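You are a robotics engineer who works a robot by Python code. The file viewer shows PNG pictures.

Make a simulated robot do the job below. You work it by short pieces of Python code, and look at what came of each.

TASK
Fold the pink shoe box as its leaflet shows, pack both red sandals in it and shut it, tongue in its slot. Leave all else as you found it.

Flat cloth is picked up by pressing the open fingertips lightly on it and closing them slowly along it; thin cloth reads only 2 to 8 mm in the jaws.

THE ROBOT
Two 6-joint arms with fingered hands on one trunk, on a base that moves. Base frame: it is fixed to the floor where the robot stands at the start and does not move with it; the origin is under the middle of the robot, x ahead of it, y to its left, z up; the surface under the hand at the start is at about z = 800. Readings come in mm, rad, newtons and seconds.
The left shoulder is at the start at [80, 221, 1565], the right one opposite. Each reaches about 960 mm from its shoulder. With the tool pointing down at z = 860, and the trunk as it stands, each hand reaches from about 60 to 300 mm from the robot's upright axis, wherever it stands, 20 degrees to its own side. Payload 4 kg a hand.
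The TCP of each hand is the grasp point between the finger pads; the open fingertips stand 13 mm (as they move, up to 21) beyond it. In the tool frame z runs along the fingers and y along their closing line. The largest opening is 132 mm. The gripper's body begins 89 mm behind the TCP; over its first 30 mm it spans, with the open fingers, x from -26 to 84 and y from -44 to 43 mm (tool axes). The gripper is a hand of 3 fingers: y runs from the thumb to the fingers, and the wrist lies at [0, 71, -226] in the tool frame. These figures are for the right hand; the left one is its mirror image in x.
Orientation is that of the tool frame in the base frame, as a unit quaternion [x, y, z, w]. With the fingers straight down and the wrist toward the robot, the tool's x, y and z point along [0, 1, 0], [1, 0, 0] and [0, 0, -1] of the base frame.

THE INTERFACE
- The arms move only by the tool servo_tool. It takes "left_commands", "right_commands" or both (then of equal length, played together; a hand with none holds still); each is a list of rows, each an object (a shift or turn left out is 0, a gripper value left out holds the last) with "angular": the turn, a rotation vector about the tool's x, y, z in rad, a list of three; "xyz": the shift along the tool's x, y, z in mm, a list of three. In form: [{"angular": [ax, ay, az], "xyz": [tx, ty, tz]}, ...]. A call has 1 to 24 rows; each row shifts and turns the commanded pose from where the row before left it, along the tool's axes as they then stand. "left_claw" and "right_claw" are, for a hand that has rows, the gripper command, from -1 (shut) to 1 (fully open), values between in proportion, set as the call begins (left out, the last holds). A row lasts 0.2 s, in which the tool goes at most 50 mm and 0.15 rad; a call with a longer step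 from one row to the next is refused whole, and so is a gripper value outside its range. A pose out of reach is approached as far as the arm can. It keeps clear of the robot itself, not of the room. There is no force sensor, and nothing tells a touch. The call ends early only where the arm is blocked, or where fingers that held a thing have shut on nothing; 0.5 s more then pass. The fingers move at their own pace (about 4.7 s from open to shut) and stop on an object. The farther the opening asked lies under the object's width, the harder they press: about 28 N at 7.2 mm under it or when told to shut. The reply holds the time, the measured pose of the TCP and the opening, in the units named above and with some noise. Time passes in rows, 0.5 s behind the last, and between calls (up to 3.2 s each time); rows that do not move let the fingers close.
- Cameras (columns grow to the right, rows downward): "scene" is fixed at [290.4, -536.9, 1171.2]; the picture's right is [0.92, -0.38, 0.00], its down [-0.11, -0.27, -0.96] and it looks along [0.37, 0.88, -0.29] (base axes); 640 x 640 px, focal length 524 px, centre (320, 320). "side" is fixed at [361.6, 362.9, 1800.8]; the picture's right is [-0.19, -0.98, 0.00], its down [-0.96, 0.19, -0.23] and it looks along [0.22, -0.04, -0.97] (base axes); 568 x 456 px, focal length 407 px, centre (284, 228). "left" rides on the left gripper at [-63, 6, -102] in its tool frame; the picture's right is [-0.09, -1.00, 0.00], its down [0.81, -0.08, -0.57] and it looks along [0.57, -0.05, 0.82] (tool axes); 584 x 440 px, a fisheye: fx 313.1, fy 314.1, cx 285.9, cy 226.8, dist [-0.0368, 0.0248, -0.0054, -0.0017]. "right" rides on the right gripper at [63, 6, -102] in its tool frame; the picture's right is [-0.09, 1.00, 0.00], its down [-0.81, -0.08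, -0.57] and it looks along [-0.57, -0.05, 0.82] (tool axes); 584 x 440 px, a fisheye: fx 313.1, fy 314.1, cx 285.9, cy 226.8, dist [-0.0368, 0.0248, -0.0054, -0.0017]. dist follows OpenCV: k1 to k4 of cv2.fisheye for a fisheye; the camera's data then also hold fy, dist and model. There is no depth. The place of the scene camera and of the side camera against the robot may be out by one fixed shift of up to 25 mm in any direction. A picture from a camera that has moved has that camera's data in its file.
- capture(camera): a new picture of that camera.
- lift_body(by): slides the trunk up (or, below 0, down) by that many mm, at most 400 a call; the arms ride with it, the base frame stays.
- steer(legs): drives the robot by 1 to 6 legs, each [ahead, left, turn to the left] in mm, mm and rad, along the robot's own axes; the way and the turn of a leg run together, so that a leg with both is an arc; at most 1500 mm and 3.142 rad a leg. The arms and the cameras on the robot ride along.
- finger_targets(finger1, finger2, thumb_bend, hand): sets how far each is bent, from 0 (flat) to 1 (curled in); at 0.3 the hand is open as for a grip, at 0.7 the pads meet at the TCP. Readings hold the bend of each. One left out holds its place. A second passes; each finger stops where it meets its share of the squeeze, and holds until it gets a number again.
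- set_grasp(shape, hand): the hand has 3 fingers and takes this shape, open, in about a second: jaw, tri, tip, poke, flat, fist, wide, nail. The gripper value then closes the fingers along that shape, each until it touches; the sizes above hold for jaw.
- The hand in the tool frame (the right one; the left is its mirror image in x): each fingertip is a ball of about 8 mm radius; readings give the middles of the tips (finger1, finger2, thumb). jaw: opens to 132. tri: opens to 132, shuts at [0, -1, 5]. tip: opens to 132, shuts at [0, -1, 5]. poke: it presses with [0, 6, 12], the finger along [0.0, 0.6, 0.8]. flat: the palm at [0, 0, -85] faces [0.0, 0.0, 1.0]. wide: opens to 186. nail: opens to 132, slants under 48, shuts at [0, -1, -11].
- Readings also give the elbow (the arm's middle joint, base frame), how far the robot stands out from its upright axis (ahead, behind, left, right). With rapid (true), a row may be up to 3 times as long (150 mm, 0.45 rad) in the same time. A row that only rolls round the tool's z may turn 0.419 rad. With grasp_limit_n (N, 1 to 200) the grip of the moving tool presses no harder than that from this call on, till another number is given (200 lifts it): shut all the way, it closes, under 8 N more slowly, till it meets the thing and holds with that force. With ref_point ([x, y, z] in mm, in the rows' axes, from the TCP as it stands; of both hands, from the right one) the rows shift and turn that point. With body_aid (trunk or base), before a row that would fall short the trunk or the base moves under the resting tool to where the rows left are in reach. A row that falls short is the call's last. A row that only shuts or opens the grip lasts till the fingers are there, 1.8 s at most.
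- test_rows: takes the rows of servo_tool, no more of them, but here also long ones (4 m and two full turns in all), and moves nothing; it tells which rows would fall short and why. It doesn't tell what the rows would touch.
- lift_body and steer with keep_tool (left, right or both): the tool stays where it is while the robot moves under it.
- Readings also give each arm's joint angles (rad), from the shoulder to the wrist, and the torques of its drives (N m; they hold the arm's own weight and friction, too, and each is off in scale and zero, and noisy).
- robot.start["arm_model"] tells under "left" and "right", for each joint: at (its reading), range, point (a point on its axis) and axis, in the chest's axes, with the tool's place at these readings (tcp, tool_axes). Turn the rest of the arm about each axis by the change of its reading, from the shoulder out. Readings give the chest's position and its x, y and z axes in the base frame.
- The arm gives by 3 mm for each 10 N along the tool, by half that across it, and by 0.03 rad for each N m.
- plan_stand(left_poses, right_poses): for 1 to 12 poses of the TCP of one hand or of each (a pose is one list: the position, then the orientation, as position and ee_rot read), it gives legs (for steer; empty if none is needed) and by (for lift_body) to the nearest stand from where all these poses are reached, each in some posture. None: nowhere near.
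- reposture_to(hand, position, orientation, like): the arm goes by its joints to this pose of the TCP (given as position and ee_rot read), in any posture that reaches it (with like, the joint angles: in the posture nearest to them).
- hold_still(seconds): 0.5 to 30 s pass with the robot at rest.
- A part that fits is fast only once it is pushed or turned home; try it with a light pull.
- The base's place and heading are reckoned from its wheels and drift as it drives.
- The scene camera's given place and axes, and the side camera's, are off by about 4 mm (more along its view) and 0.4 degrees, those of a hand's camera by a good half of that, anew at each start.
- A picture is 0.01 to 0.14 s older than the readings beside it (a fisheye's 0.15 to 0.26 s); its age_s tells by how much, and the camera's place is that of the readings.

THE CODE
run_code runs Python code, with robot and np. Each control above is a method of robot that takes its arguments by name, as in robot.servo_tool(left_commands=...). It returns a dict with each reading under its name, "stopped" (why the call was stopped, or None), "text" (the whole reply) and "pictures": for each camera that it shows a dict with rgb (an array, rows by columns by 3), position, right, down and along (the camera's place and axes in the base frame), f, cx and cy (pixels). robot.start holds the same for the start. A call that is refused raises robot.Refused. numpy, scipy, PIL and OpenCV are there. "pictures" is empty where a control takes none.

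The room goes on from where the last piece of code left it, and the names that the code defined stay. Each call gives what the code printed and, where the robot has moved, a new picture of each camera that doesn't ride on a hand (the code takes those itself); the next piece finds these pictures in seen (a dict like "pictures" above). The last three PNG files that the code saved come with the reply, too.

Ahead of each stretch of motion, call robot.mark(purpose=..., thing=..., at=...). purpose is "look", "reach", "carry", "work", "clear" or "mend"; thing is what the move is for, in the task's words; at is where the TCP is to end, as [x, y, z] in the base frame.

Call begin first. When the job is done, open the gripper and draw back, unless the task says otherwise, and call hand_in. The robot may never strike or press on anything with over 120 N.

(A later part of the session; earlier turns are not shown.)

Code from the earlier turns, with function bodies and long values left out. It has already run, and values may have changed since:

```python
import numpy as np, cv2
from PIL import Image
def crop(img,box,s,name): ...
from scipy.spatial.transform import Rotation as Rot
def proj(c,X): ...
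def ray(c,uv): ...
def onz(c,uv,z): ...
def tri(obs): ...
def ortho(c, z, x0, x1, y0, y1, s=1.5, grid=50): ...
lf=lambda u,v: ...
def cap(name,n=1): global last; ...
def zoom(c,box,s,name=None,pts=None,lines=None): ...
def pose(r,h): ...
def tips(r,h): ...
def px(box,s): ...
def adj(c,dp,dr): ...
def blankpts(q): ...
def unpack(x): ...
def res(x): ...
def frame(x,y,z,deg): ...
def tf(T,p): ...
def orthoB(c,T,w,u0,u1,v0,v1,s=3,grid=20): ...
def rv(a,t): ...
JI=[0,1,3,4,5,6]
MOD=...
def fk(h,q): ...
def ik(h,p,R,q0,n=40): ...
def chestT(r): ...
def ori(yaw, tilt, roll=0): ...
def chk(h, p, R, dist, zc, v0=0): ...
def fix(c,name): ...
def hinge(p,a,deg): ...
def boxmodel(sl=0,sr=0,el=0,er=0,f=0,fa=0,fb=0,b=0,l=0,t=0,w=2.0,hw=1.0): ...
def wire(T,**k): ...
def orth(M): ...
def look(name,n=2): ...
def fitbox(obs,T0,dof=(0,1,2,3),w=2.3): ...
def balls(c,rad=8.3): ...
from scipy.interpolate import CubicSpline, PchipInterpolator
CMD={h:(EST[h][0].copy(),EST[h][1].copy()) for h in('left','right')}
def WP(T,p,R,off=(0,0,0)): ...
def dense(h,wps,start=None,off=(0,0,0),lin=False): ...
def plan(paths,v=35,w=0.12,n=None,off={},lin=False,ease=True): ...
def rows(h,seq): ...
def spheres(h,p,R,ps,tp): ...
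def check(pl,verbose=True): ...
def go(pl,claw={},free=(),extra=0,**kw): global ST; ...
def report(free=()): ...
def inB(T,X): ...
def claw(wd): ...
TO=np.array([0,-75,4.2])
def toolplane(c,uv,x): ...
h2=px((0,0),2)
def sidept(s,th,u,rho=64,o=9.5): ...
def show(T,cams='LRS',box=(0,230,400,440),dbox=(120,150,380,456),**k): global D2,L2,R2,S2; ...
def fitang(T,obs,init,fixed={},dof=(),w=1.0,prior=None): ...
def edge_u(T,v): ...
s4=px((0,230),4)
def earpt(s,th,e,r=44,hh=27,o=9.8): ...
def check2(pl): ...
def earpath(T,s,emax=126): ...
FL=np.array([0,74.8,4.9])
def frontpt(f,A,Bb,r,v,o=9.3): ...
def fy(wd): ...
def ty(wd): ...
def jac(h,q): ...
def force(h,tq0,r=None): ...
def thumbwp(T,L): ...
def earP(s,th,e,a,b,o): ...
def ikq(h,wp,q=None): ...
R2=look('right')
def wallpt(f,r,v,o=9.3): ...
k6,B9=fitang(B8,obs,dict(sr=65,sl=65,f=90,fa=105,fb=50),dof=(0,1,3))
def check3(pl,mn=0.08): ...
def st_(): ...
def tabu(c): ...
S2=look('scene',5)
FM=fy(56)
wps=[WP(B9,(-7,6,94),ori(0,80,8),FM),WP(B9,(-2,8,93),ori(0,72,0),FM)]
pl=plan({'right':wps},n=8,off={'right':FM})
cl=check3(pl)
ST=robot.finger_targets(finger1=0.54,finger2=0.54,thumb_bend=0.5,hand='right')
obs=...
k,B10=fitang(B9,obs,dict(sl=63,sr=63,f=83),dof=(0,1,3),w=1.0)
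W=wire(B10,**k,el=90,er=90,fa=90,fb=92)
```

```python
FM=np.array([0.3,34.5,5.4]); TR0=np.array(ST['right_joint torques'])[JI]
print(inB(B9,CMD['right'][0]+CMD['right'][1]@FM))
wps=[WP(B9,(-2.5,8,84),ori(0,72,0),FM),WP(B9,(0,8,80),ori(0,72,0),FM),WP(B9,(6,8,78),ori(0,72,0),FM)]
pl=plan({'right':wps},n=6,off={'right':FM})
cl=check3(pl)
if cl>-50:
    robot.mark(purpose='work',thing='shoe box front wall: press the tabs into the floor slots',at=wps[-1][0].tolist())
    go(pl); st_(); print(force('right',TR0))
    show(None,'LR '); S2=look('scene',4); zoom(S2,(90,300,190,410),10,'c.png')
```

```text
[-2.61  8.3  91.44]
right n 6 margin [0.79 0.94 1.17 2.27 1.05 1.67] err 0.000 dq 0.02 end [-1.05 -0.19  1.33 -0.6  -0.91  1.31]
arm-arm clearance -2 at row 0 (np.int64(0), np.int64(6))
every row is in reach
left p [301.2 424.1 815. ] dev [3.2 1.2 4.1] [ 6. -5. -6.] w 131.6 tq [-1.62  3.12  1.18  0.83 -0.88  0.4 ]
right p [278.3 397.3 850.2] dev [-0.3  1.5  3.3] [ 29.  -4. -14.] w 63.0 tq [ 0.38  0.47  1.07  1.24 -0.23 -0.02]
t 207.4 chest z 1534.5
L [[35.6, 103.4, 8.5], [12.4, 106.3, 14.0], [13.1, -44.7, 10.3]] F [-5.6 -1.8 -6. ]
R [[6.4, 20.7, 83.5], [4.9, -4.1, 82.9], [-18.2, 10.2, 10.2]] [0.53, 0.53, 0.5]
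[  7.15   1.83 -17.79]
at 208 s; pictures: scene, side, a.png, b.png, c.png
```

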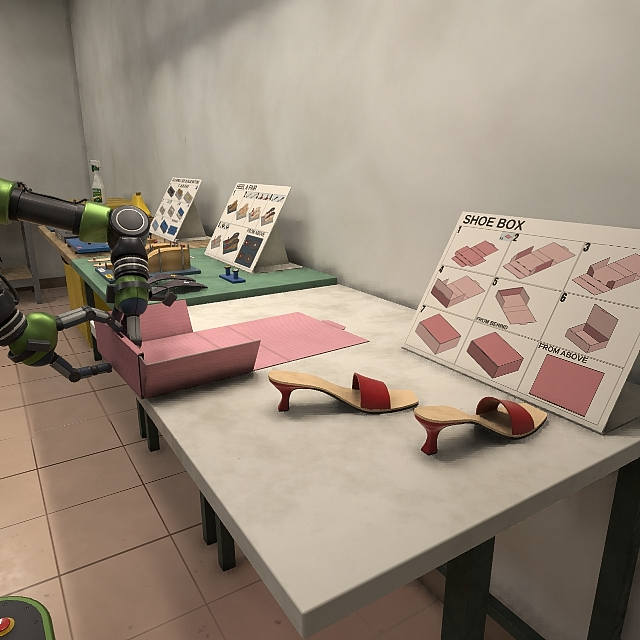

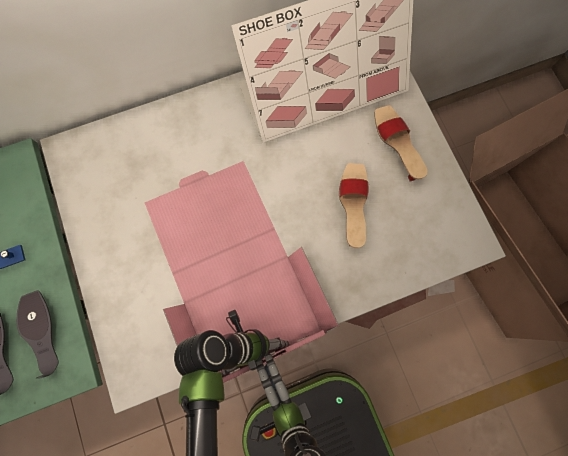

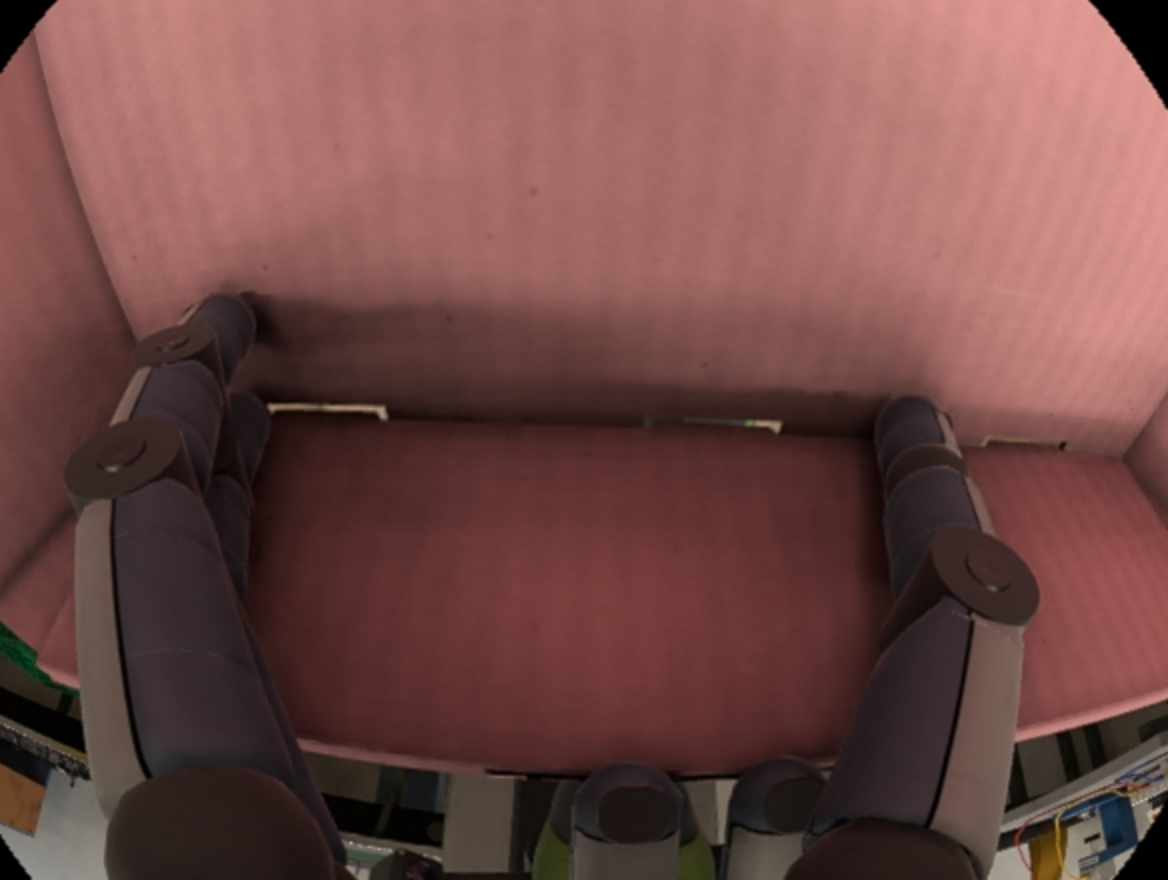

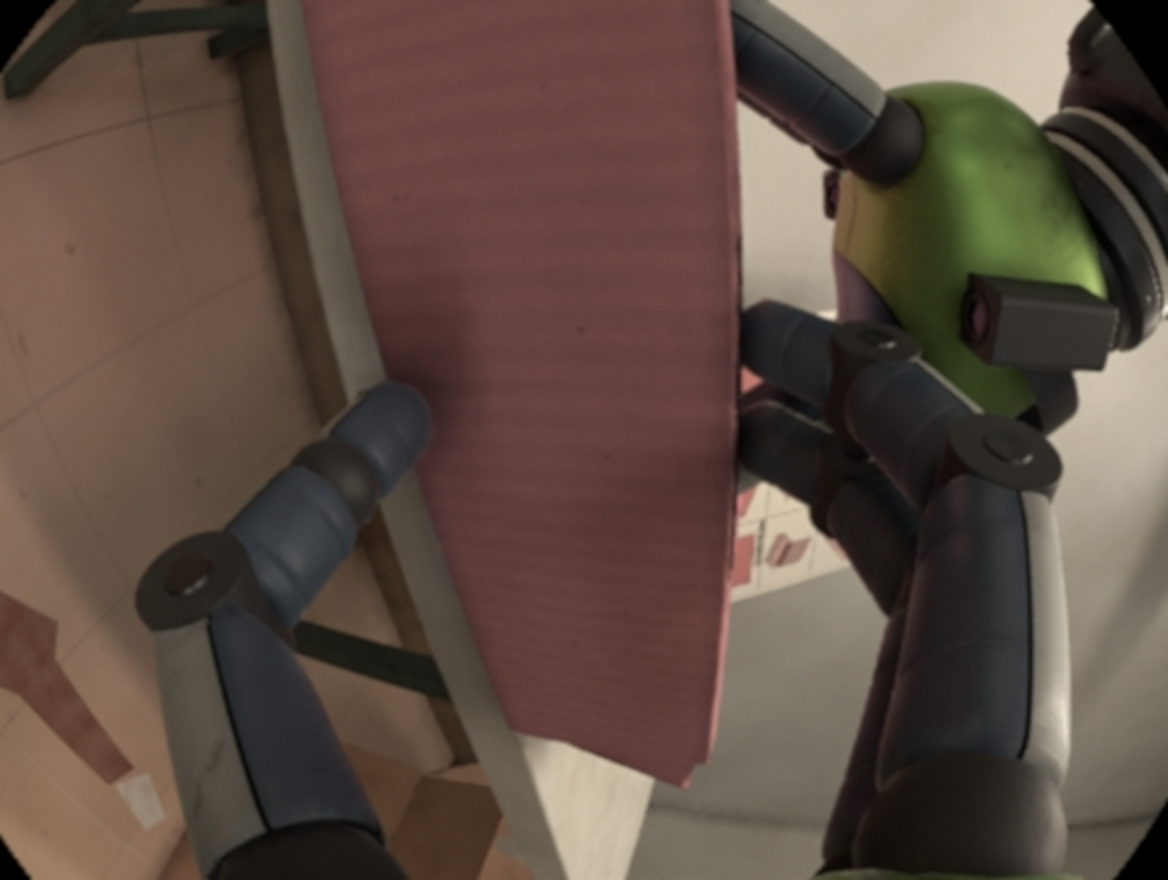

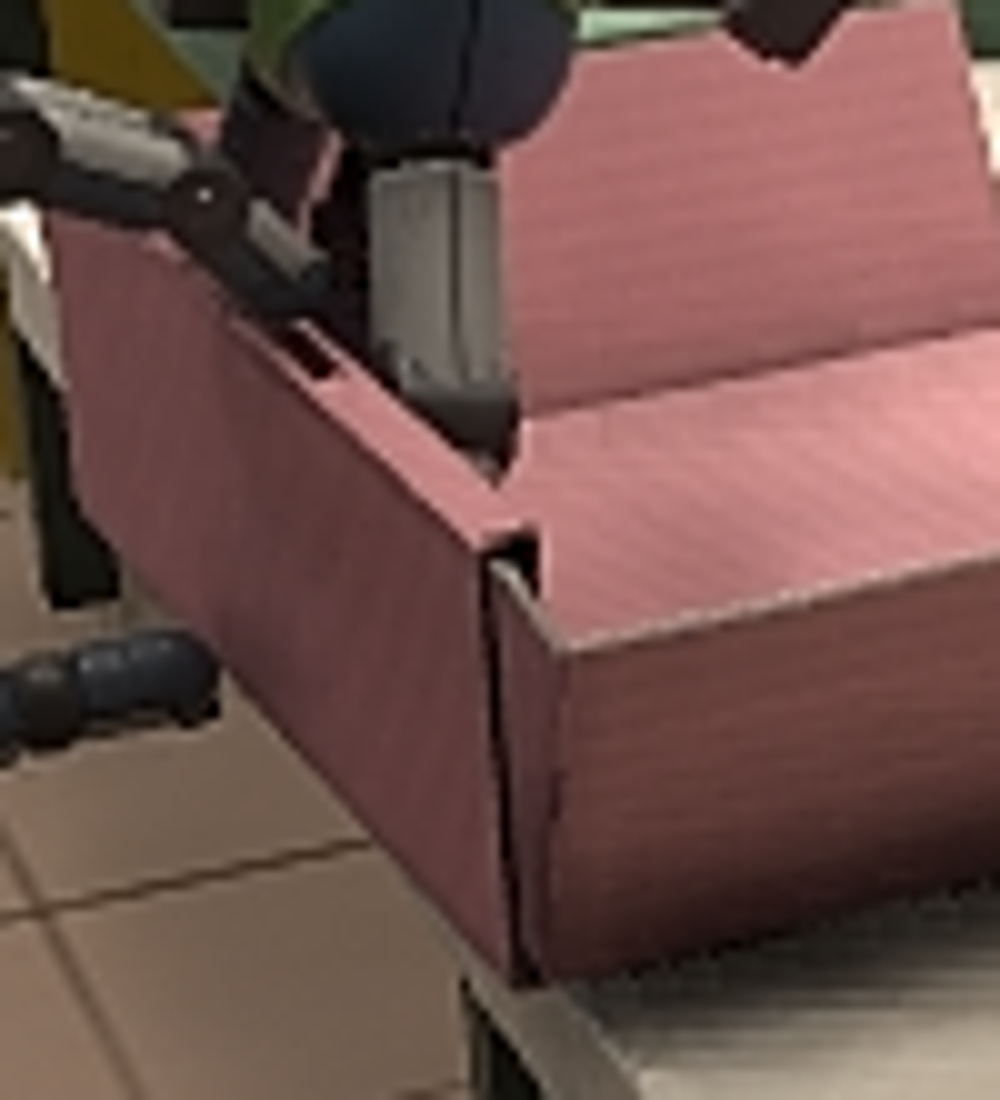

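```python
wl=thumbwp(B9,[((12,-45,13),ori(86,0.6,11)),((20,-45,13),ori(86,0.6,6)),((21,-45,3),ori(86,0.6,5))])
pl=plan({'left':wl},n=6,off={'left':TO})
if check3(pl)>-50:
    robot.mark(purpose='reach',thing='shoe box floor (hold it down)',at=wl[-1][0].tolist())
    go(pl); st_()
    L2=look('left',3); zoom(L2,(110,130,560,260),3,'c.png')
    wr=[WP(B9,(1,6,86),ori(0,72,0),FM),WP(B9,(-18,-4,104),ori(0,70,0),FM)]
    pl=plan({'right':wr},n=5,off={'right':FM})
    if check3(pl)>-50:
        robot.mark(purpose='clear',thing='shoe box front wall',at=wr[-1][0].tolist())
        go(pl,free=('right',)); st_()
        show(None,'LS'); a=Image.open('c.png'); b=zoom(L2,(110,130,560,260),3); im=Image.new('RGB',(a.width,a.height*2)); im.paste(a,(0,0)); im.paste(b,(0,a.height)); im.save('c.png')
```

```text
left n 6 margin [1.58 1.26 1.09 2.12 0.66 1.3 ] err 0.000 dq 0.03 end [-0.28  0.11  1.17  0.73 -1.25  1.64]
arm-arm clearance -4 at row 5 (np.int64(0), np.int64(6))
every row is in reach
left p [307.  423.8 814.4] dev [-2.1 -1.8  6.4] [ 6.  3. -5.] w 131.6 tq [ 1.72  4.67  0.68 -1.47  1.22 -0.48]
right p [278.1 398.7 850.9] dev [-0.5  2.9  4. ] [ 29.  -4. -14.] w 61.6 tq [-1.16  0.36  1.36  1.09 -0.33 -0.15]
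t 209.3 chest z 1534.2
L [[40.8, 98.6, 7.8], [18.1, 104.7, 12.1], [17.7, -45.0, 8.6]] F [  5.    2.7 -16.6]
R [[5.2, 21.6, 81.8], [5.1, -2.6, 81.6], [-18.1, 11.7, 10.9]] [0.54, 0.54, 0.5]
right n 5 margin [0.79 0.87 1.05 2.28 0.99 1.7 ] err 0.000 dq 0.06 end [-1.08 -0.28  1.52 -0.52 -1.02  1.26]
arm-arm clearance -3 at row 1 (np.int64(0), np.int64(6))
every row is in reach
left p [307.5 425.  812.2] dev [-1.6 -0.6  4.2] [ 2.  4. -8.] w 130.5 tq [ 0.14  4.67  1.77 -0.76  1.26 -0.38]
right p [257.8 380.6 873.1] dev [ 0.8  2.2 -0.3] [ 19.  -1. -10.] w 62.2 tq [-0.72  2.88  6.36 -0.65  0.18 -0.05]
t 211.5 chest z 1536.9
L [[42.6, 104.1, 7.0], [18.3, 103.7, 9.3], [18.6, -45.1, 7.1]] F [  4.   -0.3 -15. ]
R [[-17.0, 9.1, 104.7], [-16.8, -15.2, 104.5], [-43.6, -1.7, 33.5]] [0.54, 0.54, 0.5]
at 212 s; pictures: scene, side, a.png, b.png, c.png
```

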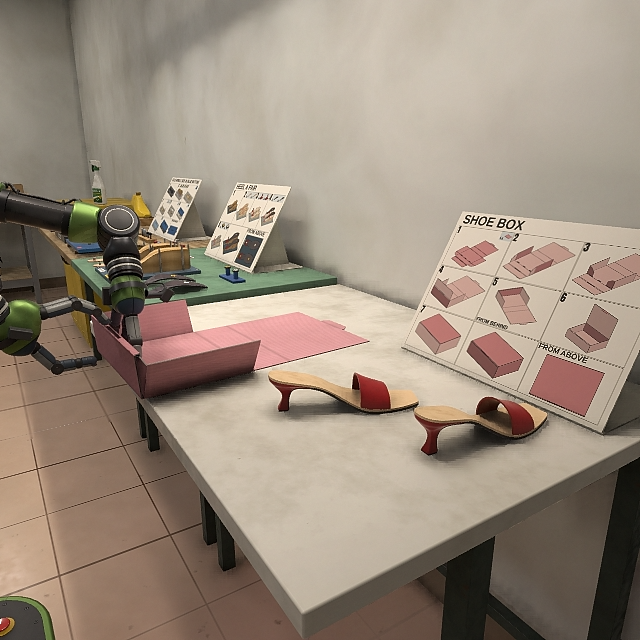

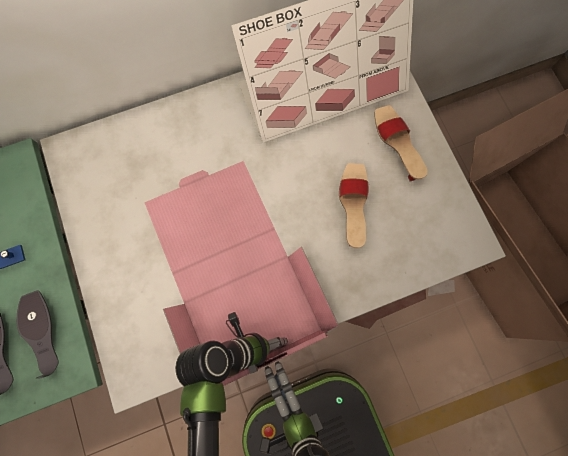

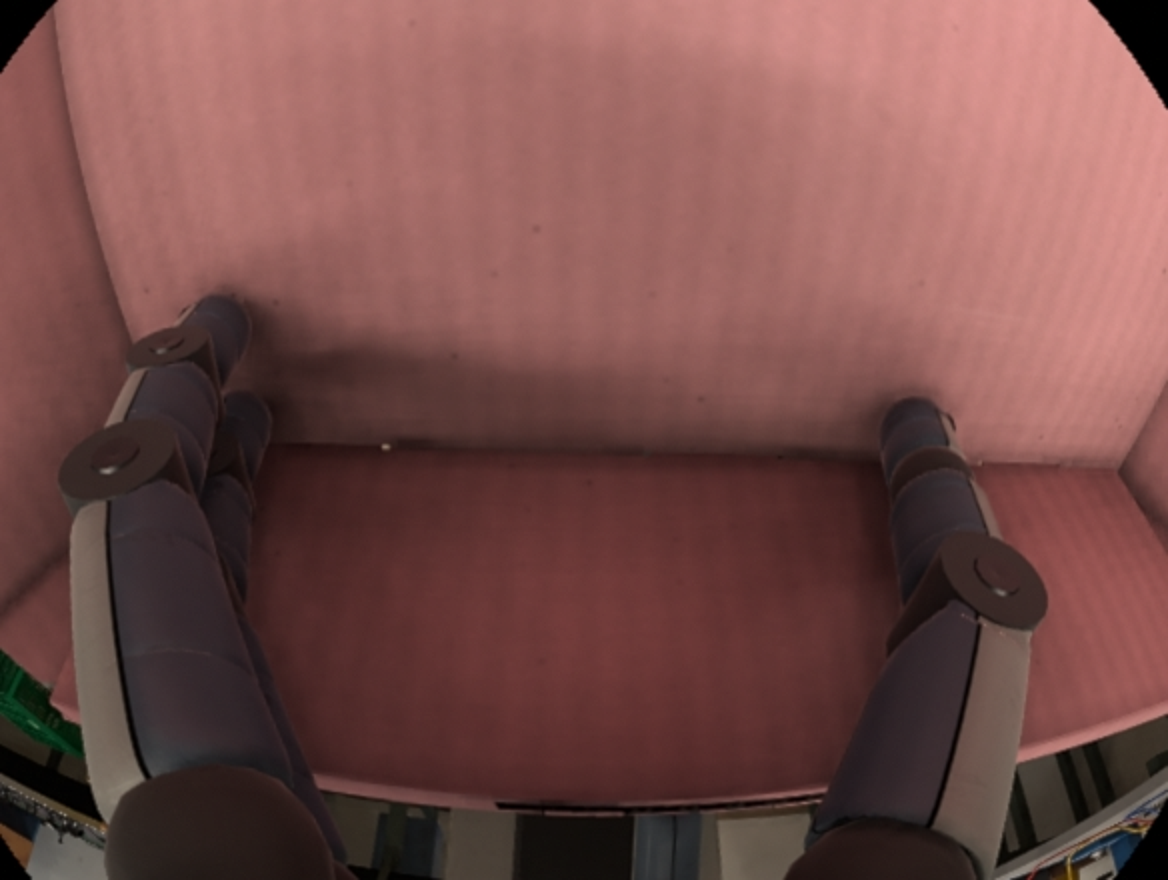

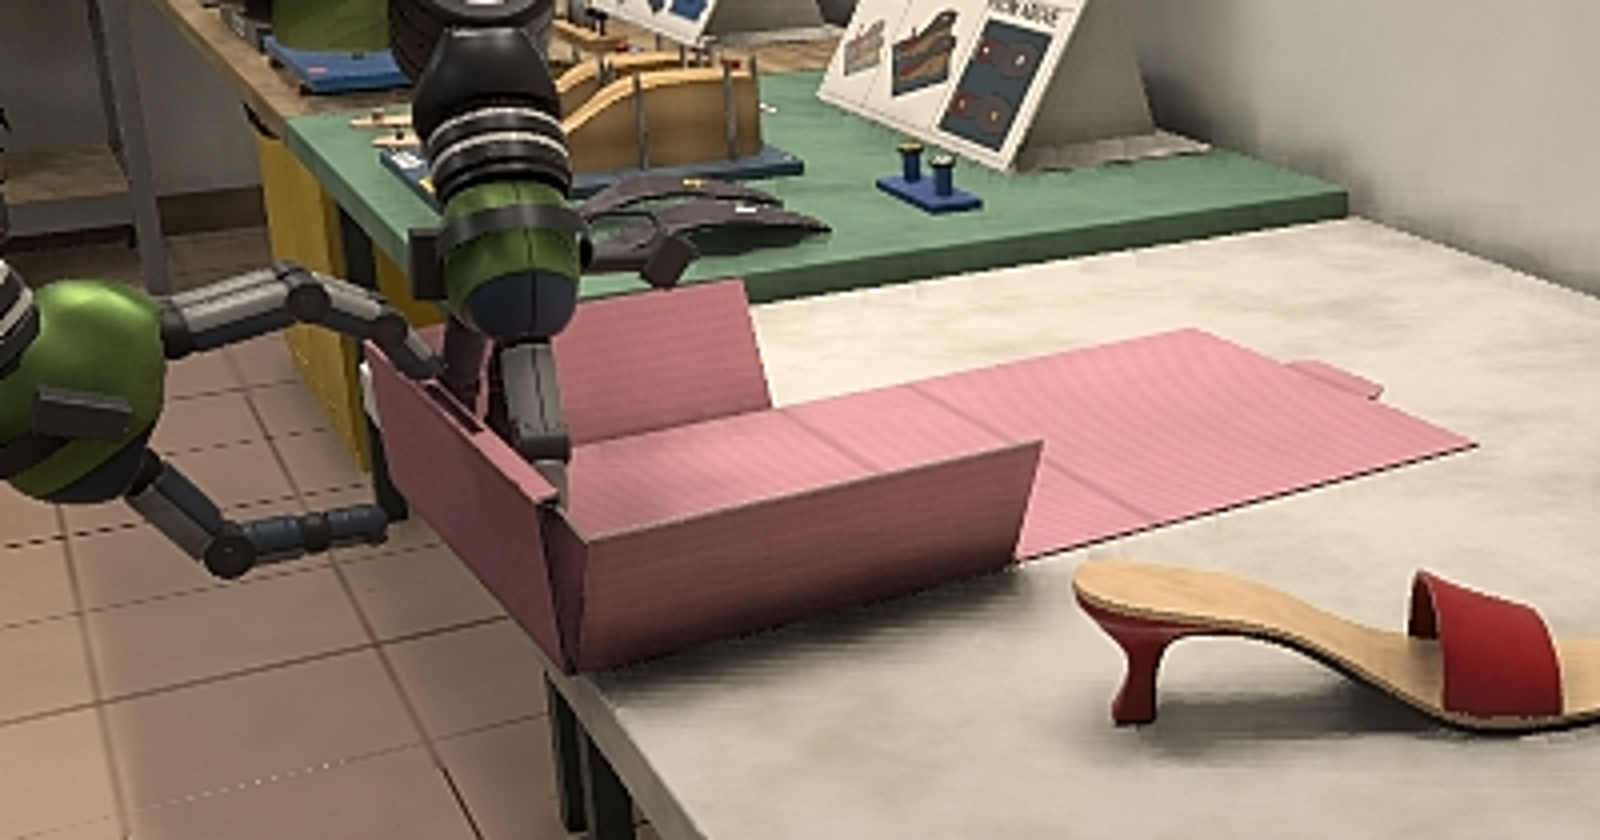

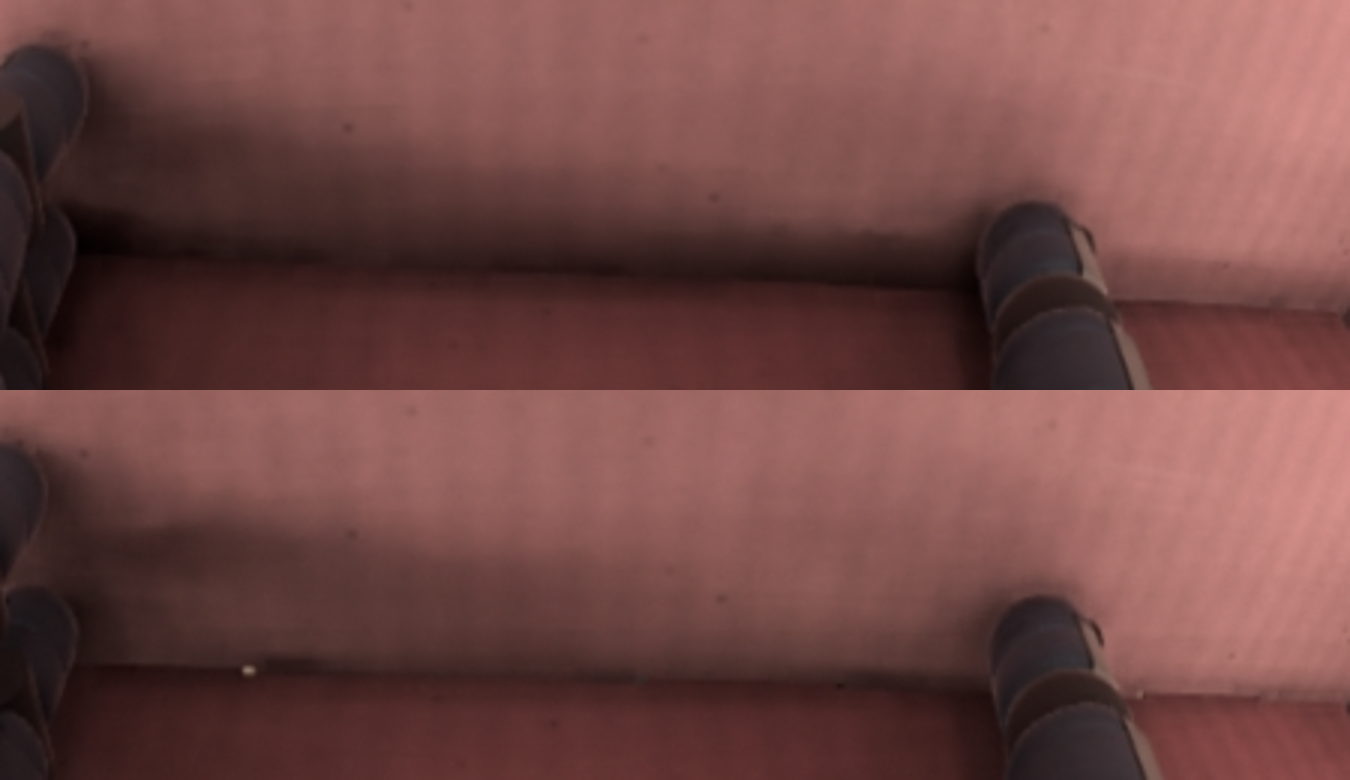

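```python
im=tabu(L2); im.save('a.png')
def Cb(b): a=np.radians(b); return np.array([199+77.5*np.cos(a),1+77.5*np.sin(a)])
def lidp(b,l,r,o=8.): a=np.radians(b+l); return Cb(b)+r*np.array([np.cos(a),np.sin(a)])+o*np.array([np.sin(a),-np.cos(a)])
def lidpt(b,l,r,v,o=8.): p=lidp(b,l,r,o); return np.array([p[0],v,p[1]])
def simsweep(P,mu=0.55,al=0.65,k=7.,verbose=8):
    b=0;r=None;cb=cl=0.;out=[]
    for i,X in enumerate(P):
        bs=np.linspace(-5,140,2901); C=Cb(bs).T; d=X-C; D=np.linalg.norm(d,axis=1); rr=np.sqrt(np.maximum(D**2-64,1)); th=np.degrees(np.unwrap(np.arctan2(d[:,1],d[:,0]))+np.arcsin(np.minimum(8/D,1)))
        th=(th+90)%360-90; ll=th-bs
        c1=np.clip(cb,bs-42,bs+42); c2=np.clip(cl,ll-42,ll+42)
        Ml=k*(ll-al*c2)+27*np.cos(np.radians(th)); Mb=k*(bs-al*c1)+27*np.cos(np.radians(th))+25*np.cos(np.radians(bs))
        F=Ml/rr; Pn=(F*(rr+77.5*np.cos(np.radians(ll)))-Mb)/(77.5*np.sin(np.radians(ll))+1e-6)
        ok=np.where((np.abs(Pn)<=mu*F)&(F>0)&(ll<178))[0]
        if len(ok)==0: continue
        j=ok[np.argmin(np.abs(rr[ok]-r)+0.01*np.abs(bs[ok]-b))] if r is not None else ok[len(ok)//2]
        b,r,cb,cl=bs[j],rr[j],c1[j],c2[j]; out.append((i,*X,b,ll[j],b+ll[j],r,F[j],Pn[j]/F[j],*lidp(b,ll[j],220,0)))
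    o=np.array(out); print('i X b l th r F P/F tip'); print(o[::verbose].round(1)); print(o[-1].round(1),'cb,cl',cb,cl)
key=np.array([lidp(5,3,140),lidp(25,16,140),lidp(45,31,138),lidp(65,43,130),lidp(80,46,115),lidp(88,52,100),lidp(78,75,80),lidp(60,108,70),lidp(36,150,68)])
s=np.r_[0,np.cumsum(np.linalg.norm(np.diff(key,axis=0),axis=1))]; P=PchipInterpolator(s,key)(np.linspace(0,s[-1],160))
print(key.round()); simsweep(P); simsweep(P,mu=0.75,al=0.55)
```

```text
[[416.  19.]
 [380. 120.]
 [295. 188.]
 [199. 197.]
 [151. 175.]
 [130. 149.]
 [147. 120.]
 [171.  90.]
 [193.  47.]]
i X b l th r F P/F tip
[[  0.  416.   19.3   4.5   3.8   8.3 140.    0.4  -0.3 494.   38.7]
 [  8.  411.1  47.1   9.6   7.4  17.  139.4   0.6   0.5 485.8  78.3]
 [ 16.  403.1  73.   14.6  10.9  25.4 139.2   0.7   0.5 472.7 114.9]
 [ 24.  392.9  96.7  19.8  13.3  33.1 139.3   0.8  -0.5 456.1 147.5]
 [ 32.  381.2 117.9  24.5  16.1  40.5 140.    0.9  -0.5 436.8 176. ]
 [ 40.  366.4 138.2  29.2  19.   48.2 140.6   1.1  -0.5 413.4 202.7]
 [ 48.  346.9 158.3  34.4  22.3  56.7 140.9   1.2  -0.5 383.6 228.8]
 [ 56.  324.5 175.3  39.4  26.2  65.6 141.    1.4  -0.3 349.9 250.5]
 [ 64.  301.2 186.2  41.2  33.9  75.1 140.9   1.7   0.5 313.8 264.7]
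 [ 72.  277.3 190.8  46.8  35.9  82.7 135.5   1.9   0.5 280.2 275.7]
 [ 80.  251.  194.3  53.2  37.9  91.1 131.1   2.    0.5 241.4 283. ]
 [ 88.  224.  196.6  59.6  40.2  99.8 129.2   2.1   0.5 200.7 284.6]
 [ 96.  198.3 197.3  66.2  41.6 107.8 129.2   2.2   0.5 162.8 281.4]
 [104.  173.3 189.6  67.6  51.3 118.9 129.1   2.4   0.5 122.4 265.3]
 [112.  151.1 174.9  66.7  64.3 131.  129.1   2.6   0.4  85.4 238.3]
 [120.  131.9 154.9  65.8  77.7 143.5 129.1   2.8   0.4  54.1 202.6]
 [128.  137.9 132.7  52.4  98.2 150.6 129.    3.2   0.5  54.7 170.4]
 [136.  154.5 111.2  43.7 110.9 154.6 115.2   3.8   0.5  56.4 148.9]
 [144.  170.8  90.8  33.6 124.  157.6 103.7   4.5   0.5  60.2 127.7]
 [152.  183.7  68.4  23.  138.7 161.7  93.9   5.4   0.5  61.5 100.4]]
[159.  193.2  47.4  14.1 152.5 166.6  85.1   6.3   0.5  60.2  70.9] cb,cl 25.85000000000001 110.48866742767646
i X b l th r F P/F tip
[[  0.  416.   19.3   4.5   3.8   8.3 140.    0.4  -0.3 494.   38.7]
 [  8.  411.1  47.1   9.6   7.5  17.1 139.4   0.6   0.7 485.8  78.4]
 [ 16.  403.1  73.   14.5  11.   25.5 139.2   0.7   0.7 472.6 115. ]
 [ 24.  392.9  96.7  20.   13.   33.  139.2   0.8  -0.7 456.2 147.5]
 [ 32.  381.2 117.9  24.6  15.8  40.4 139.9   0.9  -0.7 436.9 175.9]
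 [ 40.  366.4 138.2  29.4  18.6  48.  140.5   1.1  -0.7 413.6 202.6]
 [ 48.  346.9 158.3  34.8  21.8  56.6 140.8   1.2  -0.7 383.9 228.8]
 [ 56.  324.5 175.3  39.8  25.6  65.4 140.9   1.4  -0.5 350.2 250.6]
 [ 64.  301.2 186.2  41.4  33.7  75.1 140.8   1.7   0.5 313.8 264.8]
 [ 72.  277.3 190.8  44.7  38.9  83.6 137.    2.    0.7 278.6 274.1]
 [ 80.  251.  194.3  49.9  42.6  92.5 133.8   2.2   0.7 239.2 280.1]
 [ 88.  224.  196.6  54.4  47.6 102.  133.8   2.3   0.6 198.3 279.2]
 [ 96.  198.3 197.3  61.2  48.8 110.  133.8   2.3   0.5 161.3 275.7]
 [104.  173.3 189.6  63.2  57.2 120.4 133.7   2.5   0.5 122.7 260. ]
 [112.  151.1 174.9  62.9  69.  131.9 133.7   2.7   0.4  87.6 233.8]
 [120.  131.9 154.9  62.2  81.6 143.8 133.7   3.    0.4  57.5 199.4]
 [128.  137.9 132.7  48.9 101.3 150.2 133.7   3.4   0.6  59.  168.6]
 [136.  154.5 111.2  34.7 117.6 152.2 126.6   4.    0.7  68.1 147.6]
 [144.  170.8  90.8  25.2 128.8 154.1 113.2   4.8   0.7  71.3 130.3]
 [152.  183.7  68.4  15.4 141.7 157.  101.1   5.8   0.7  71.2 107.4]]
[159.  193.2  47.4   7.  154.  161.   90.2   6.9   0.7  67.9  82.1] cb,cl 21.25 111.98543075424652
at 212 s; pictures: a.png
```

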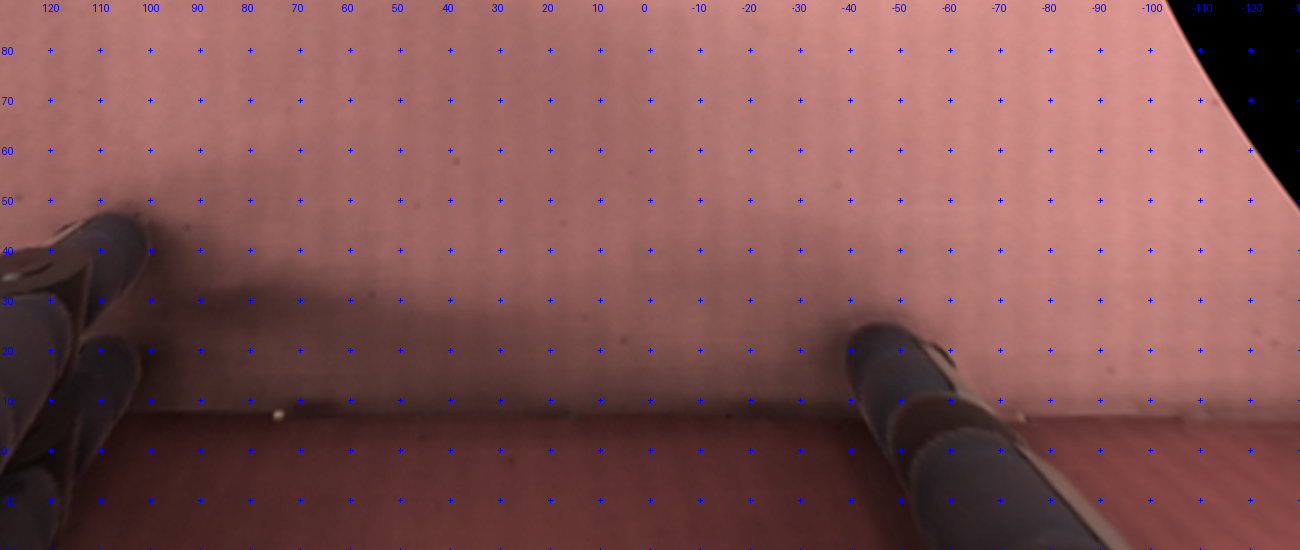

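```python
print(chestT(ST).round(3)); print({k:v for k,v in ST.items() if k not in('pictures','text')})
```

```text
[[   0.98   -0.18   -0.   -115.1 ]
 [   0.18    0.98   -0.    307.7 ]
 [   0.      0.      1.   1536.9 ]
 [   0.      0.      0.      1.  ]]
{'stopped': None, 'time': 211.5, 'left_position': [307.5, 425.0, 812.2], 'left_ee_rot': [-0.076, 0.996, 0.003, -0.046], 'left_grip_width': 130.5, 'left_shape': 'jaw', 'left_bend': [0.29, 0.3, 0.31], 'left_fingertips': [[-12.2, 75.7, 5.1], [12.1, 73.4, 5.0], [0.1, -75.0, 4.2]], 'left_joint angles': [-0.29, 0.103, 0.0, 1.199, 0.721, -1.271, 1.655], 'left_joint torques': [0.14, 4.67, 0.9, 1.77, -0.76, 1.26, -0.38], 'left_elbow': [2.6, 529.9, 1164.3], 'right_position': [257.8, 380.6, 873.1], 'right_ee_rot': [0.515, 0.635, 0.454, 0.354], 'right_grip_width': 62.2, 'right_shape': 'fingers', 'right_bend': [0.54, 0.54, 0.5], 'right_fingertips': [[12.2, 35.1, 4.9], [-12.1, 35.5, 5.2], [-0.2, -40.7, 3.9]], 'right_joint angles': [-1.094, -0.284, 0.0, 1.518, -0.532, -1.011, 1.297], 'right_joint torques': [-0.72, 2.88, -0.07, 6.36, -0.65, 0.18, -0.05], 'right_elbow': [-16.4, 41.1, 1162.9], "right joints allow a turn about the tool's z of": [0.873, -4.887], 'trunk travel left (down, up)': [-788.0, 52.0], 'robot x, y, heading': [-113.8, 307.8, 0.18], 'stands out': [536.0, 290.0, 310.0, 361.0], 'chest position': [-115.1, 307.7, 1536.9], 'chest axes': [[0.9838, 0.1792, 0.0005], [-0.1792, 0.9838, 0.0001], [-0.0005, -0.0002, 1.0]]}
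at 212 s; pictures: none, as the robot has not moved
```

```python
def marg(h,wp,dz=0,dx=0,dy=0,ret=False):
    Tc=chestT(ST).copy(); Tc[:3,3]+=Tc[:3,:3]@np.array([dx,dy,dz],float); Ti=np.linalg.inv(Tc); best=(-9,None)
    rg=MOD[h]['rng']
    for q0 in([0,0.3,1.1,0,-1.3,0],[0,0.3,1.1,1.2,-1.3,1.5],[0,0.3,1.1,-1.2,-1.3,-1.5]):
        q,e=ik(h,tf(Ti,wp[0]),Ti[:3,:3]@wp[1],q0,n=30)
        if e>2e-3: continue
        q=(q+np.pi)%(2*np.pi)-np.pi
        if q[4]>0: continue
        m=np.minimum(q-rg[:,0],rg[:,1]-q)
        if m.min()>best[0]: best=(m.min(),int(m.argmin()),q)
        break
    if ret: return best
    return '  --   ' if best[1] is None else '%5.2f/%d'%best[:2]
I4=np.eye(4)
K={'Lhold':('left',WP(B9,(20,-45,3),ori(86,0,5),TO)),'Ltip':('left',WP(B9,(0,-45,3),ori(86,0,-13),TO)),'Lhold2':('left',WP(B9,(60,-45,0),ori(86,0,8),TO)),
 'Lexit':('left',WP(B9,(50,-45,95),ori(86,0,-35),TO)),
 'Rrod90':('right',WP(B9,(340,-121,14),ori(-90,-58),FL)),'Rrod60':('right',WP(B9,(340,-121,14),ori(-120,-58),FL)),'Rrod45':('right',WP(B9,(340,-121,14),ori(-135,-58),FL)),
 'Rthumb45':('right',WP(B9,(340,-121,14),ori(45,55),TO)),'Rthumb70':('right',WP(B9,(340,-121,14),ori(70,55),TO)),
 'Rmid':('right',WP(B9,(330,-121,150),ori(-100,-58),FL)),'Rtop':('right',WP(B9,(200,-121,160),ori(-90,-50),FL)),'Rend':('right',WP(B9,(225,-121,50),ori(-90,-25),FL)),
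 'Ltongue0':('left',WP(B9,(240,0,225),ori(0,15))),'Ltongue180':('left',WP(B9,(240,0,225),ori(175,-15))),'Rtongue0':('right',WP(B9,(240,0,225),ori(0,15))),
 'Rsand2':('right',WP(I4,(715,-42,845),ori(-83,0,25))),'Rsand1':('right',WP(I4,(570,115,845),ori(-103,0,25))),
 'Lback':('left',WP(B9,(310,40,25),ori(0,20),FL)),'Rfront':('right',WP(B9,(30,0,50),ori(0,72)))}
cfg=[(0,0),(-100,0),(-200,0),(-300,0),(0,90),(-100,90),(-150,90),(-200,90),(-250,90)]
print(' '*11,*['%7s'%('%d,%d'%c) for c in cfg])
for n,(h,wp) in K.items(): print('%-11s'%n,*[marg(h,wp,*c) for c in cfg])
```

```text
0,0  -100,0  -200,0  -300,0    0,90 -100,90 -150,90 -200,90 -250,90
Lhold        0.76/4  0.52/4  0.30/4  0.09/4  0.79/4  0.57/4  0.46/4  0.34/4  0.22/4
Ltip         1.03/1  0.80/2  0.52/2  0.30/2  0.82/1  0.63/2  0.48/2  0.34/2  0.21/2
Lhold2       0.76/4  0.50/4  0.28/4  0.07/4  0.74/4  0.50/4  0.39/4  0.28/4  0.17/4
Lexit        0.88/2  0.57/2  0.32/2  0.13/2  0.70/1  0.41/2  0.27/2  0.14/2  0.02/2
Rrod90        --      --      --      --      --      --      --      --     0.26/4
Rrod60        --      --     0.39/2  0.84/4   --     0.52/2  0.77/4  0.81/4  0.83/4
Rrod45        --      --     0.84/2  1.15/4   --     0.85/2  0.98/3  1.10/3  1.08/2
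Rthumb45      --     0.33/2  0.55/4  0.29/4  0.58/2  0.64/4  0.50/4  0.36/4  0.23/4
Rthumb70      --      --     0.57/2  0.30/4   --     0.62/4  0.46/4  0.32/4  0.20/4
Rmid          --      --     0.46/4  0.50/4   --     0.44/4  0.46/4  0.48/4  0.49/4
Rtop         0.30/4  0.29/4  0.30/4  0.31/4  0.27/4  0.27/4  0.28/4  0.29/4  0.30/4
Rend          --     0.50/4  0.36/4  0.26/4  0.57/4  0.43/4  0.37/4  0.31/4  0.26/4
Ltongue0    -0.02/4 -0.28/4 -0.50/4 -0.66/4 -0.20/4 -0.45/4 -0.56/4 -0.67/4 -0.76/4
Ltongue180   0.33/5  0.22/5  0.14/5  0.07/5  0.39/5  0.26/5  0.21/5  0.16/5  0.11/5
Rtongue0     0.04/4 -0.24/4 -0.46/4 -0.62/4 -0.17/4 -0.42/4 -0.53/4 -0.64/4 -0.73/4
Rsand2        --      --      --     0.35/4   --     0.56/2  0.42/4  0.31/4  0.22/4
Rsand1       0.92/2  0.85/4  0.62/4  0.40/4  0.99/4  0.77/4  0.66/4  0.54/4  0.43/4
Lback         --     0.38/4  0.02/4 -0.25/4  0.56/4  0.16/4  0.01/4 -0.13/4 -0.26/4
Rfront       0.96/0  0.87/2  0.56/2  0.32/2  0.65/0  0.66/0  0.62/2  0.47/2  0.33/2
at 212 s; pictures: none, as the robot has not moved
```

```python
K={'Rrod':('right',WP(B9,(345,-121,14),ori(-128,-52),FL)),'Rrod40':('right',WP(B9,(385,-121,86),ori(-122,-55),FL)),'Rrod65':('right',WP(B9,(345,-121,135),ori(-108,-55),FL))}
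for h in('left','right'):
    s=1 if h=='right' else -1
    for t,r in((20,30),(20,45),(20,60),(35,30),(35,45),(45,0)):
        R=Rot.from_euler('y',-t,degrees=True).as_matrix()@ori(0,0,s*r)
        K['%s t%d r%d'%(h[0],t,r)]=(h,WP(B9,(300-225*np.sin(np.radians(t)),0,225*np.cos(np.radians(t))),R))
    for t,r in((20,0),(20,25),(5,0),(5,25),(5,-20)):
        R=Rot.from_euler('y',-t,degrees=True).as_matrix()@Rot.from_euler('x',s*r,degrees=True).as_matrix()@ori(180,0)
        K['%s180 t%d r%d'%(h[0],t,r)]=(h,WP(B9,(300-225*np.sin(np.radians(20)),0,225*np.cos(np.radians(20))),R))
    K[h[0]+' back0']=(h,WP(B9,(330,0,20),ori(-90*s,0,0))); K[h[0]+' back1']=(h,WP(B9,(250,0,62),ori(-90*s,0,0)))
    K[h[0]+' side']=(h,WP(B9,(130,-146*s,60),ori(-90*s,0,0),TO))
for r in(25,35,45): K['sand2 %d'%r]=('right',WP(I4,(715,-42,845),ori(-83,0,r)))
cfg=[(-160,0),(-200,0),(-230,0),(-260,0),(-100,90),(-130,90)]
print(' '*14,*['%7s'%('%d,%d'%c) for c in cfg])
for n,(h,wp) in K.items(): print('%-14s'%n,*[marg(h,wp,*c) for c in cfg])
```

```text
-160,0  -200,0  -230,0  -260,0 -100,90 -130,90
Rrod            0.04/2  0.70/2  0.85/2  0.96/2  0.78/2  0.95/2
Rrod40           --     0.49/2  0.67/2  0.79/2  0.78/2  0.87/4
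Rrod65          0.51/2  0.62/4  0.63/4  0.63/4  0.60/4  0.61/4
l t20 r30      -0.28/4 -0.35/4 -0.40/4 -0.45/4 -0.26/4 -0.32/4
l t20 r45      -0.22/4 -0.28/4 -0.32/4 -0.36/4 -0.20/4 -0.25/4
l t20 r60      -0.18/4 -0.23/4 -0.26/4 -0.29/4 -0.17/4 -0.21/4
l t35 r30      -0.12/4 -0.22/4 -0.28/4 -0.35/4 -0.01/4 -0.09/4
l t35 r45      -0.08/4 -0.16/4 -0.22/4 -0.27/4  0.01/4 -0.06/4
l t45 r0       -0.05/4 -0.16/4 -0.25/4 -0.33/4  0.08/4 -0.01/4
l180 t20 r0     0.30/5  0.26/5  0.22/5  0.19/5  0.44/5  0.39/5
l180 t20 r25    0.26/5  0.27/5  0.27/5  0.28/5  0.33/5  0.32/5
l180 t5 r0      0.24/5  0.21/5  0.18/5  0.16/5  0.32/5  0.29/5
l180 t5 r25     0.31/5  0.32/5  0.33/5  0.34/5  0.34/5  0.35/5
l180 t5 r-20    0.17/5  0.12/5  0.08/5  0.04/5  0.26/5  0.21/5
l back0          --      --      --     0.46/2  0.59/2  0.70/4
l back1         0.54/4  0.46/4  0.39/4  0.33/4  0.57/4  0.50/4
l side          0.11/4  0.03/4 -0.03/4 -0.08/4  0.17/4  0.10/4
r t20 r30      -0.27/4 -0.34/4 -0.39/4 -0.43/4 -0.25/4 -0.31/4
r t20 r45      -0.21/4 -0.27/4 -0.32/4 -0.35/4 -0.19/4 -0.25/4
r t20 r60      -0.17/4 -0.22/4 -0.26/4 -0.29/4 -0.16/4 -0.21/4
r t35 r30      -0.12/4 -0.21/4 -0.28/4 -0.34/4 -0.02/4 -0.10/4
r t35 r45      -0.08/4 -0.16/4 -0.22/4 -0.27/4  0.00/4 -0.06/4
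r t45 r0       -0.04/4 -0.15/4 -0.23/4 -0.31/4  0.08/4 -0.01/4
r180 t20 r0     0.27/5  0.23/5  0.20/5  0.17/5  0.41/5  0.36/5
r180 t20 r25    0.22/5  0.23/5  0.24/5  0.25/5  0.29/5  0.29/5
r180 t5 r0      0.21/5  0.18/5  0.16/5  0.15/5  0.30/5  0.27/5
r180 t5 r25     0.27/5  0.29/5  0.30/5  0.31/5  0.32/5  0.33/5
r180 t5 r-20    0.16/5  0.11/5  0.07/5  0.03/5  0.25/5  0.20/5
r back0          --      --      --      --      --     0.57/2
r back1         0.57/4  0.48/4  0.41/4  0.35/4  0.58/4  0.51/4
r side          0.12/4  0.04/4 -0.02/4 -0.08/4  0.18/4  0.11/4
sand2 25         --      --     0.40/2  0.44/4  0.56/2  0.47/4
sand2 35         --     0.55/2  0.54/4  0.47/4  0.60/4  0.53/4
sand2 45        0.40/2  0.65/4  0.60/4  0.54/4  0.66/4  0.59/4
at 212 s; pictures: none, as the robot has not moved
```

```python
wr=[WP(B9,(-50,-95,125),ori(-15,55)),WP(B9,(50,-215,230),ori(-60,15)),WP(B9,(220,-210,290),ori(-103,-27)),WP(B9,(318,-168,235),ori(-128,-52),FL)]
pl=plan({'right':wr},v=42,w=0.14)
if check3(pl,0.15)>-50:
    robot.mark(purpose='reach',thing='right edge of the shoe box lid',at=(wr[-1][0]-[0,0,200]).tolist())
    if go(pl,claw={'right':1},free=('right',)):
        st_(); show(None,'RS',box=(0,150,480,460))
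```

```text
right n 24 margin [ 0.81  0.74  0.49  1.23 -0.15  1.27] err 0.000 dq 0.15 end [ 0.12  0.54  0.98  1.63 -1.08  1.5 ]
arm-arm clearance 14 at row 0 (np.int64(0), np.int64(6))
right hand would fall short: row 10, 11, 12, 13 (row 10: joint 5 at its end (1 is at the shoulder); short by 26.0 mm and 0.14 rad; another posture of the arm reaches the last pose; with body_aid the robot looks for a place from which the rows are in reach)
at 212 s; pictures: scene, side
```

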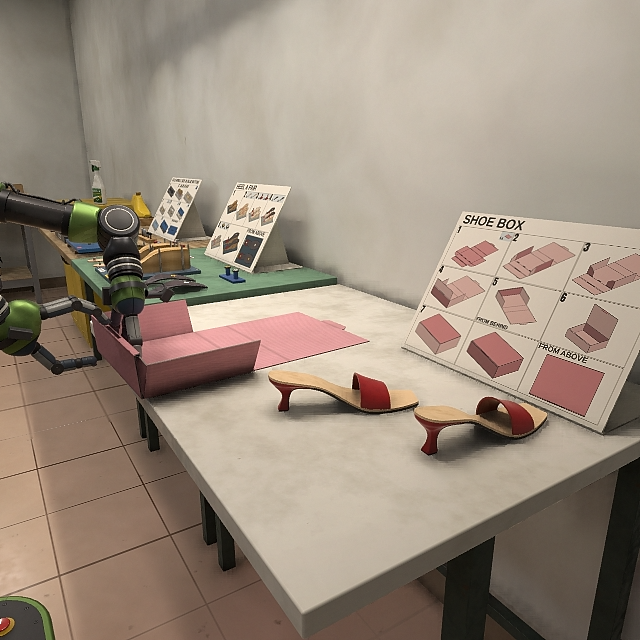

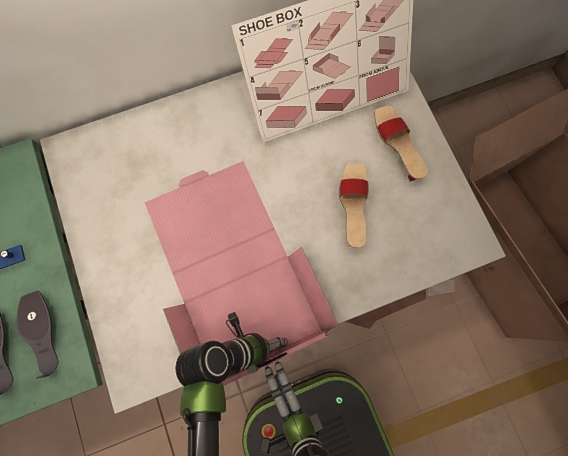

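```python
wr=[WP(B9,(-50,-95,125),ori(-15,58,10)),WP(B9,(60,-195,205),ori(-65,18,35)),WP(B9,(220,-190,275),ori(-105,-25,28)),WP(B9,(318,-168,235),ori(-128,-52),FL)]
pl=plan({'right':wr},v=42,w=0.14)
if check3(pl,0.15)>-50:
    robot.mark(purpose='reach',thing='right edge of the shoe box lid',at=(wr[-1][0]-[0,0,200]).tolist())
    if go(pl,claw={'right':1},free=('right',)):
        st_(); show(None,'RS',box=(0,150,480,460))
```

```text
right n 22 margin [0.82 0.63 0.48 1.23 0.45 1.49] err 0.000 dq 0.17 end [ 0.12  0.54  0.98  1.63 -1.08  1.5 ]
arm-arm clearance 15 at row 0 (np.int64(0), np.int64(6))
every row is in reach
left p [308.  424.5 814.2] dev [-1.1 -1.1  6.2] [-2.  4. -6.] w 132.2 tq [-0.17  5.09  1.5  -0.73  1.71 -0.48]
right p [ 656.6  332.4 1093.7] dev [ 1.  -5.7 -3.3] [ 6.  5. -9.] w 131.3 tq [ 0.66 16.45  7.05  0.79 -0.21  0.01]
t 217.2 chest z 1534.6
L [[42.7, 102.2, 9.0], [18.5, 103.1, 11.0], [19.1, -45.8, 9.3]] F [  5.5  -1.9 -17.9]
R [[326.7, -179.5, 232.3], [307.9, -164.9, 232.1], [374.6, -102.7, 350.1]] [0.3, 0.3, 0.3]
at 217 s; pictures: scene, side, a.png, b.png
```

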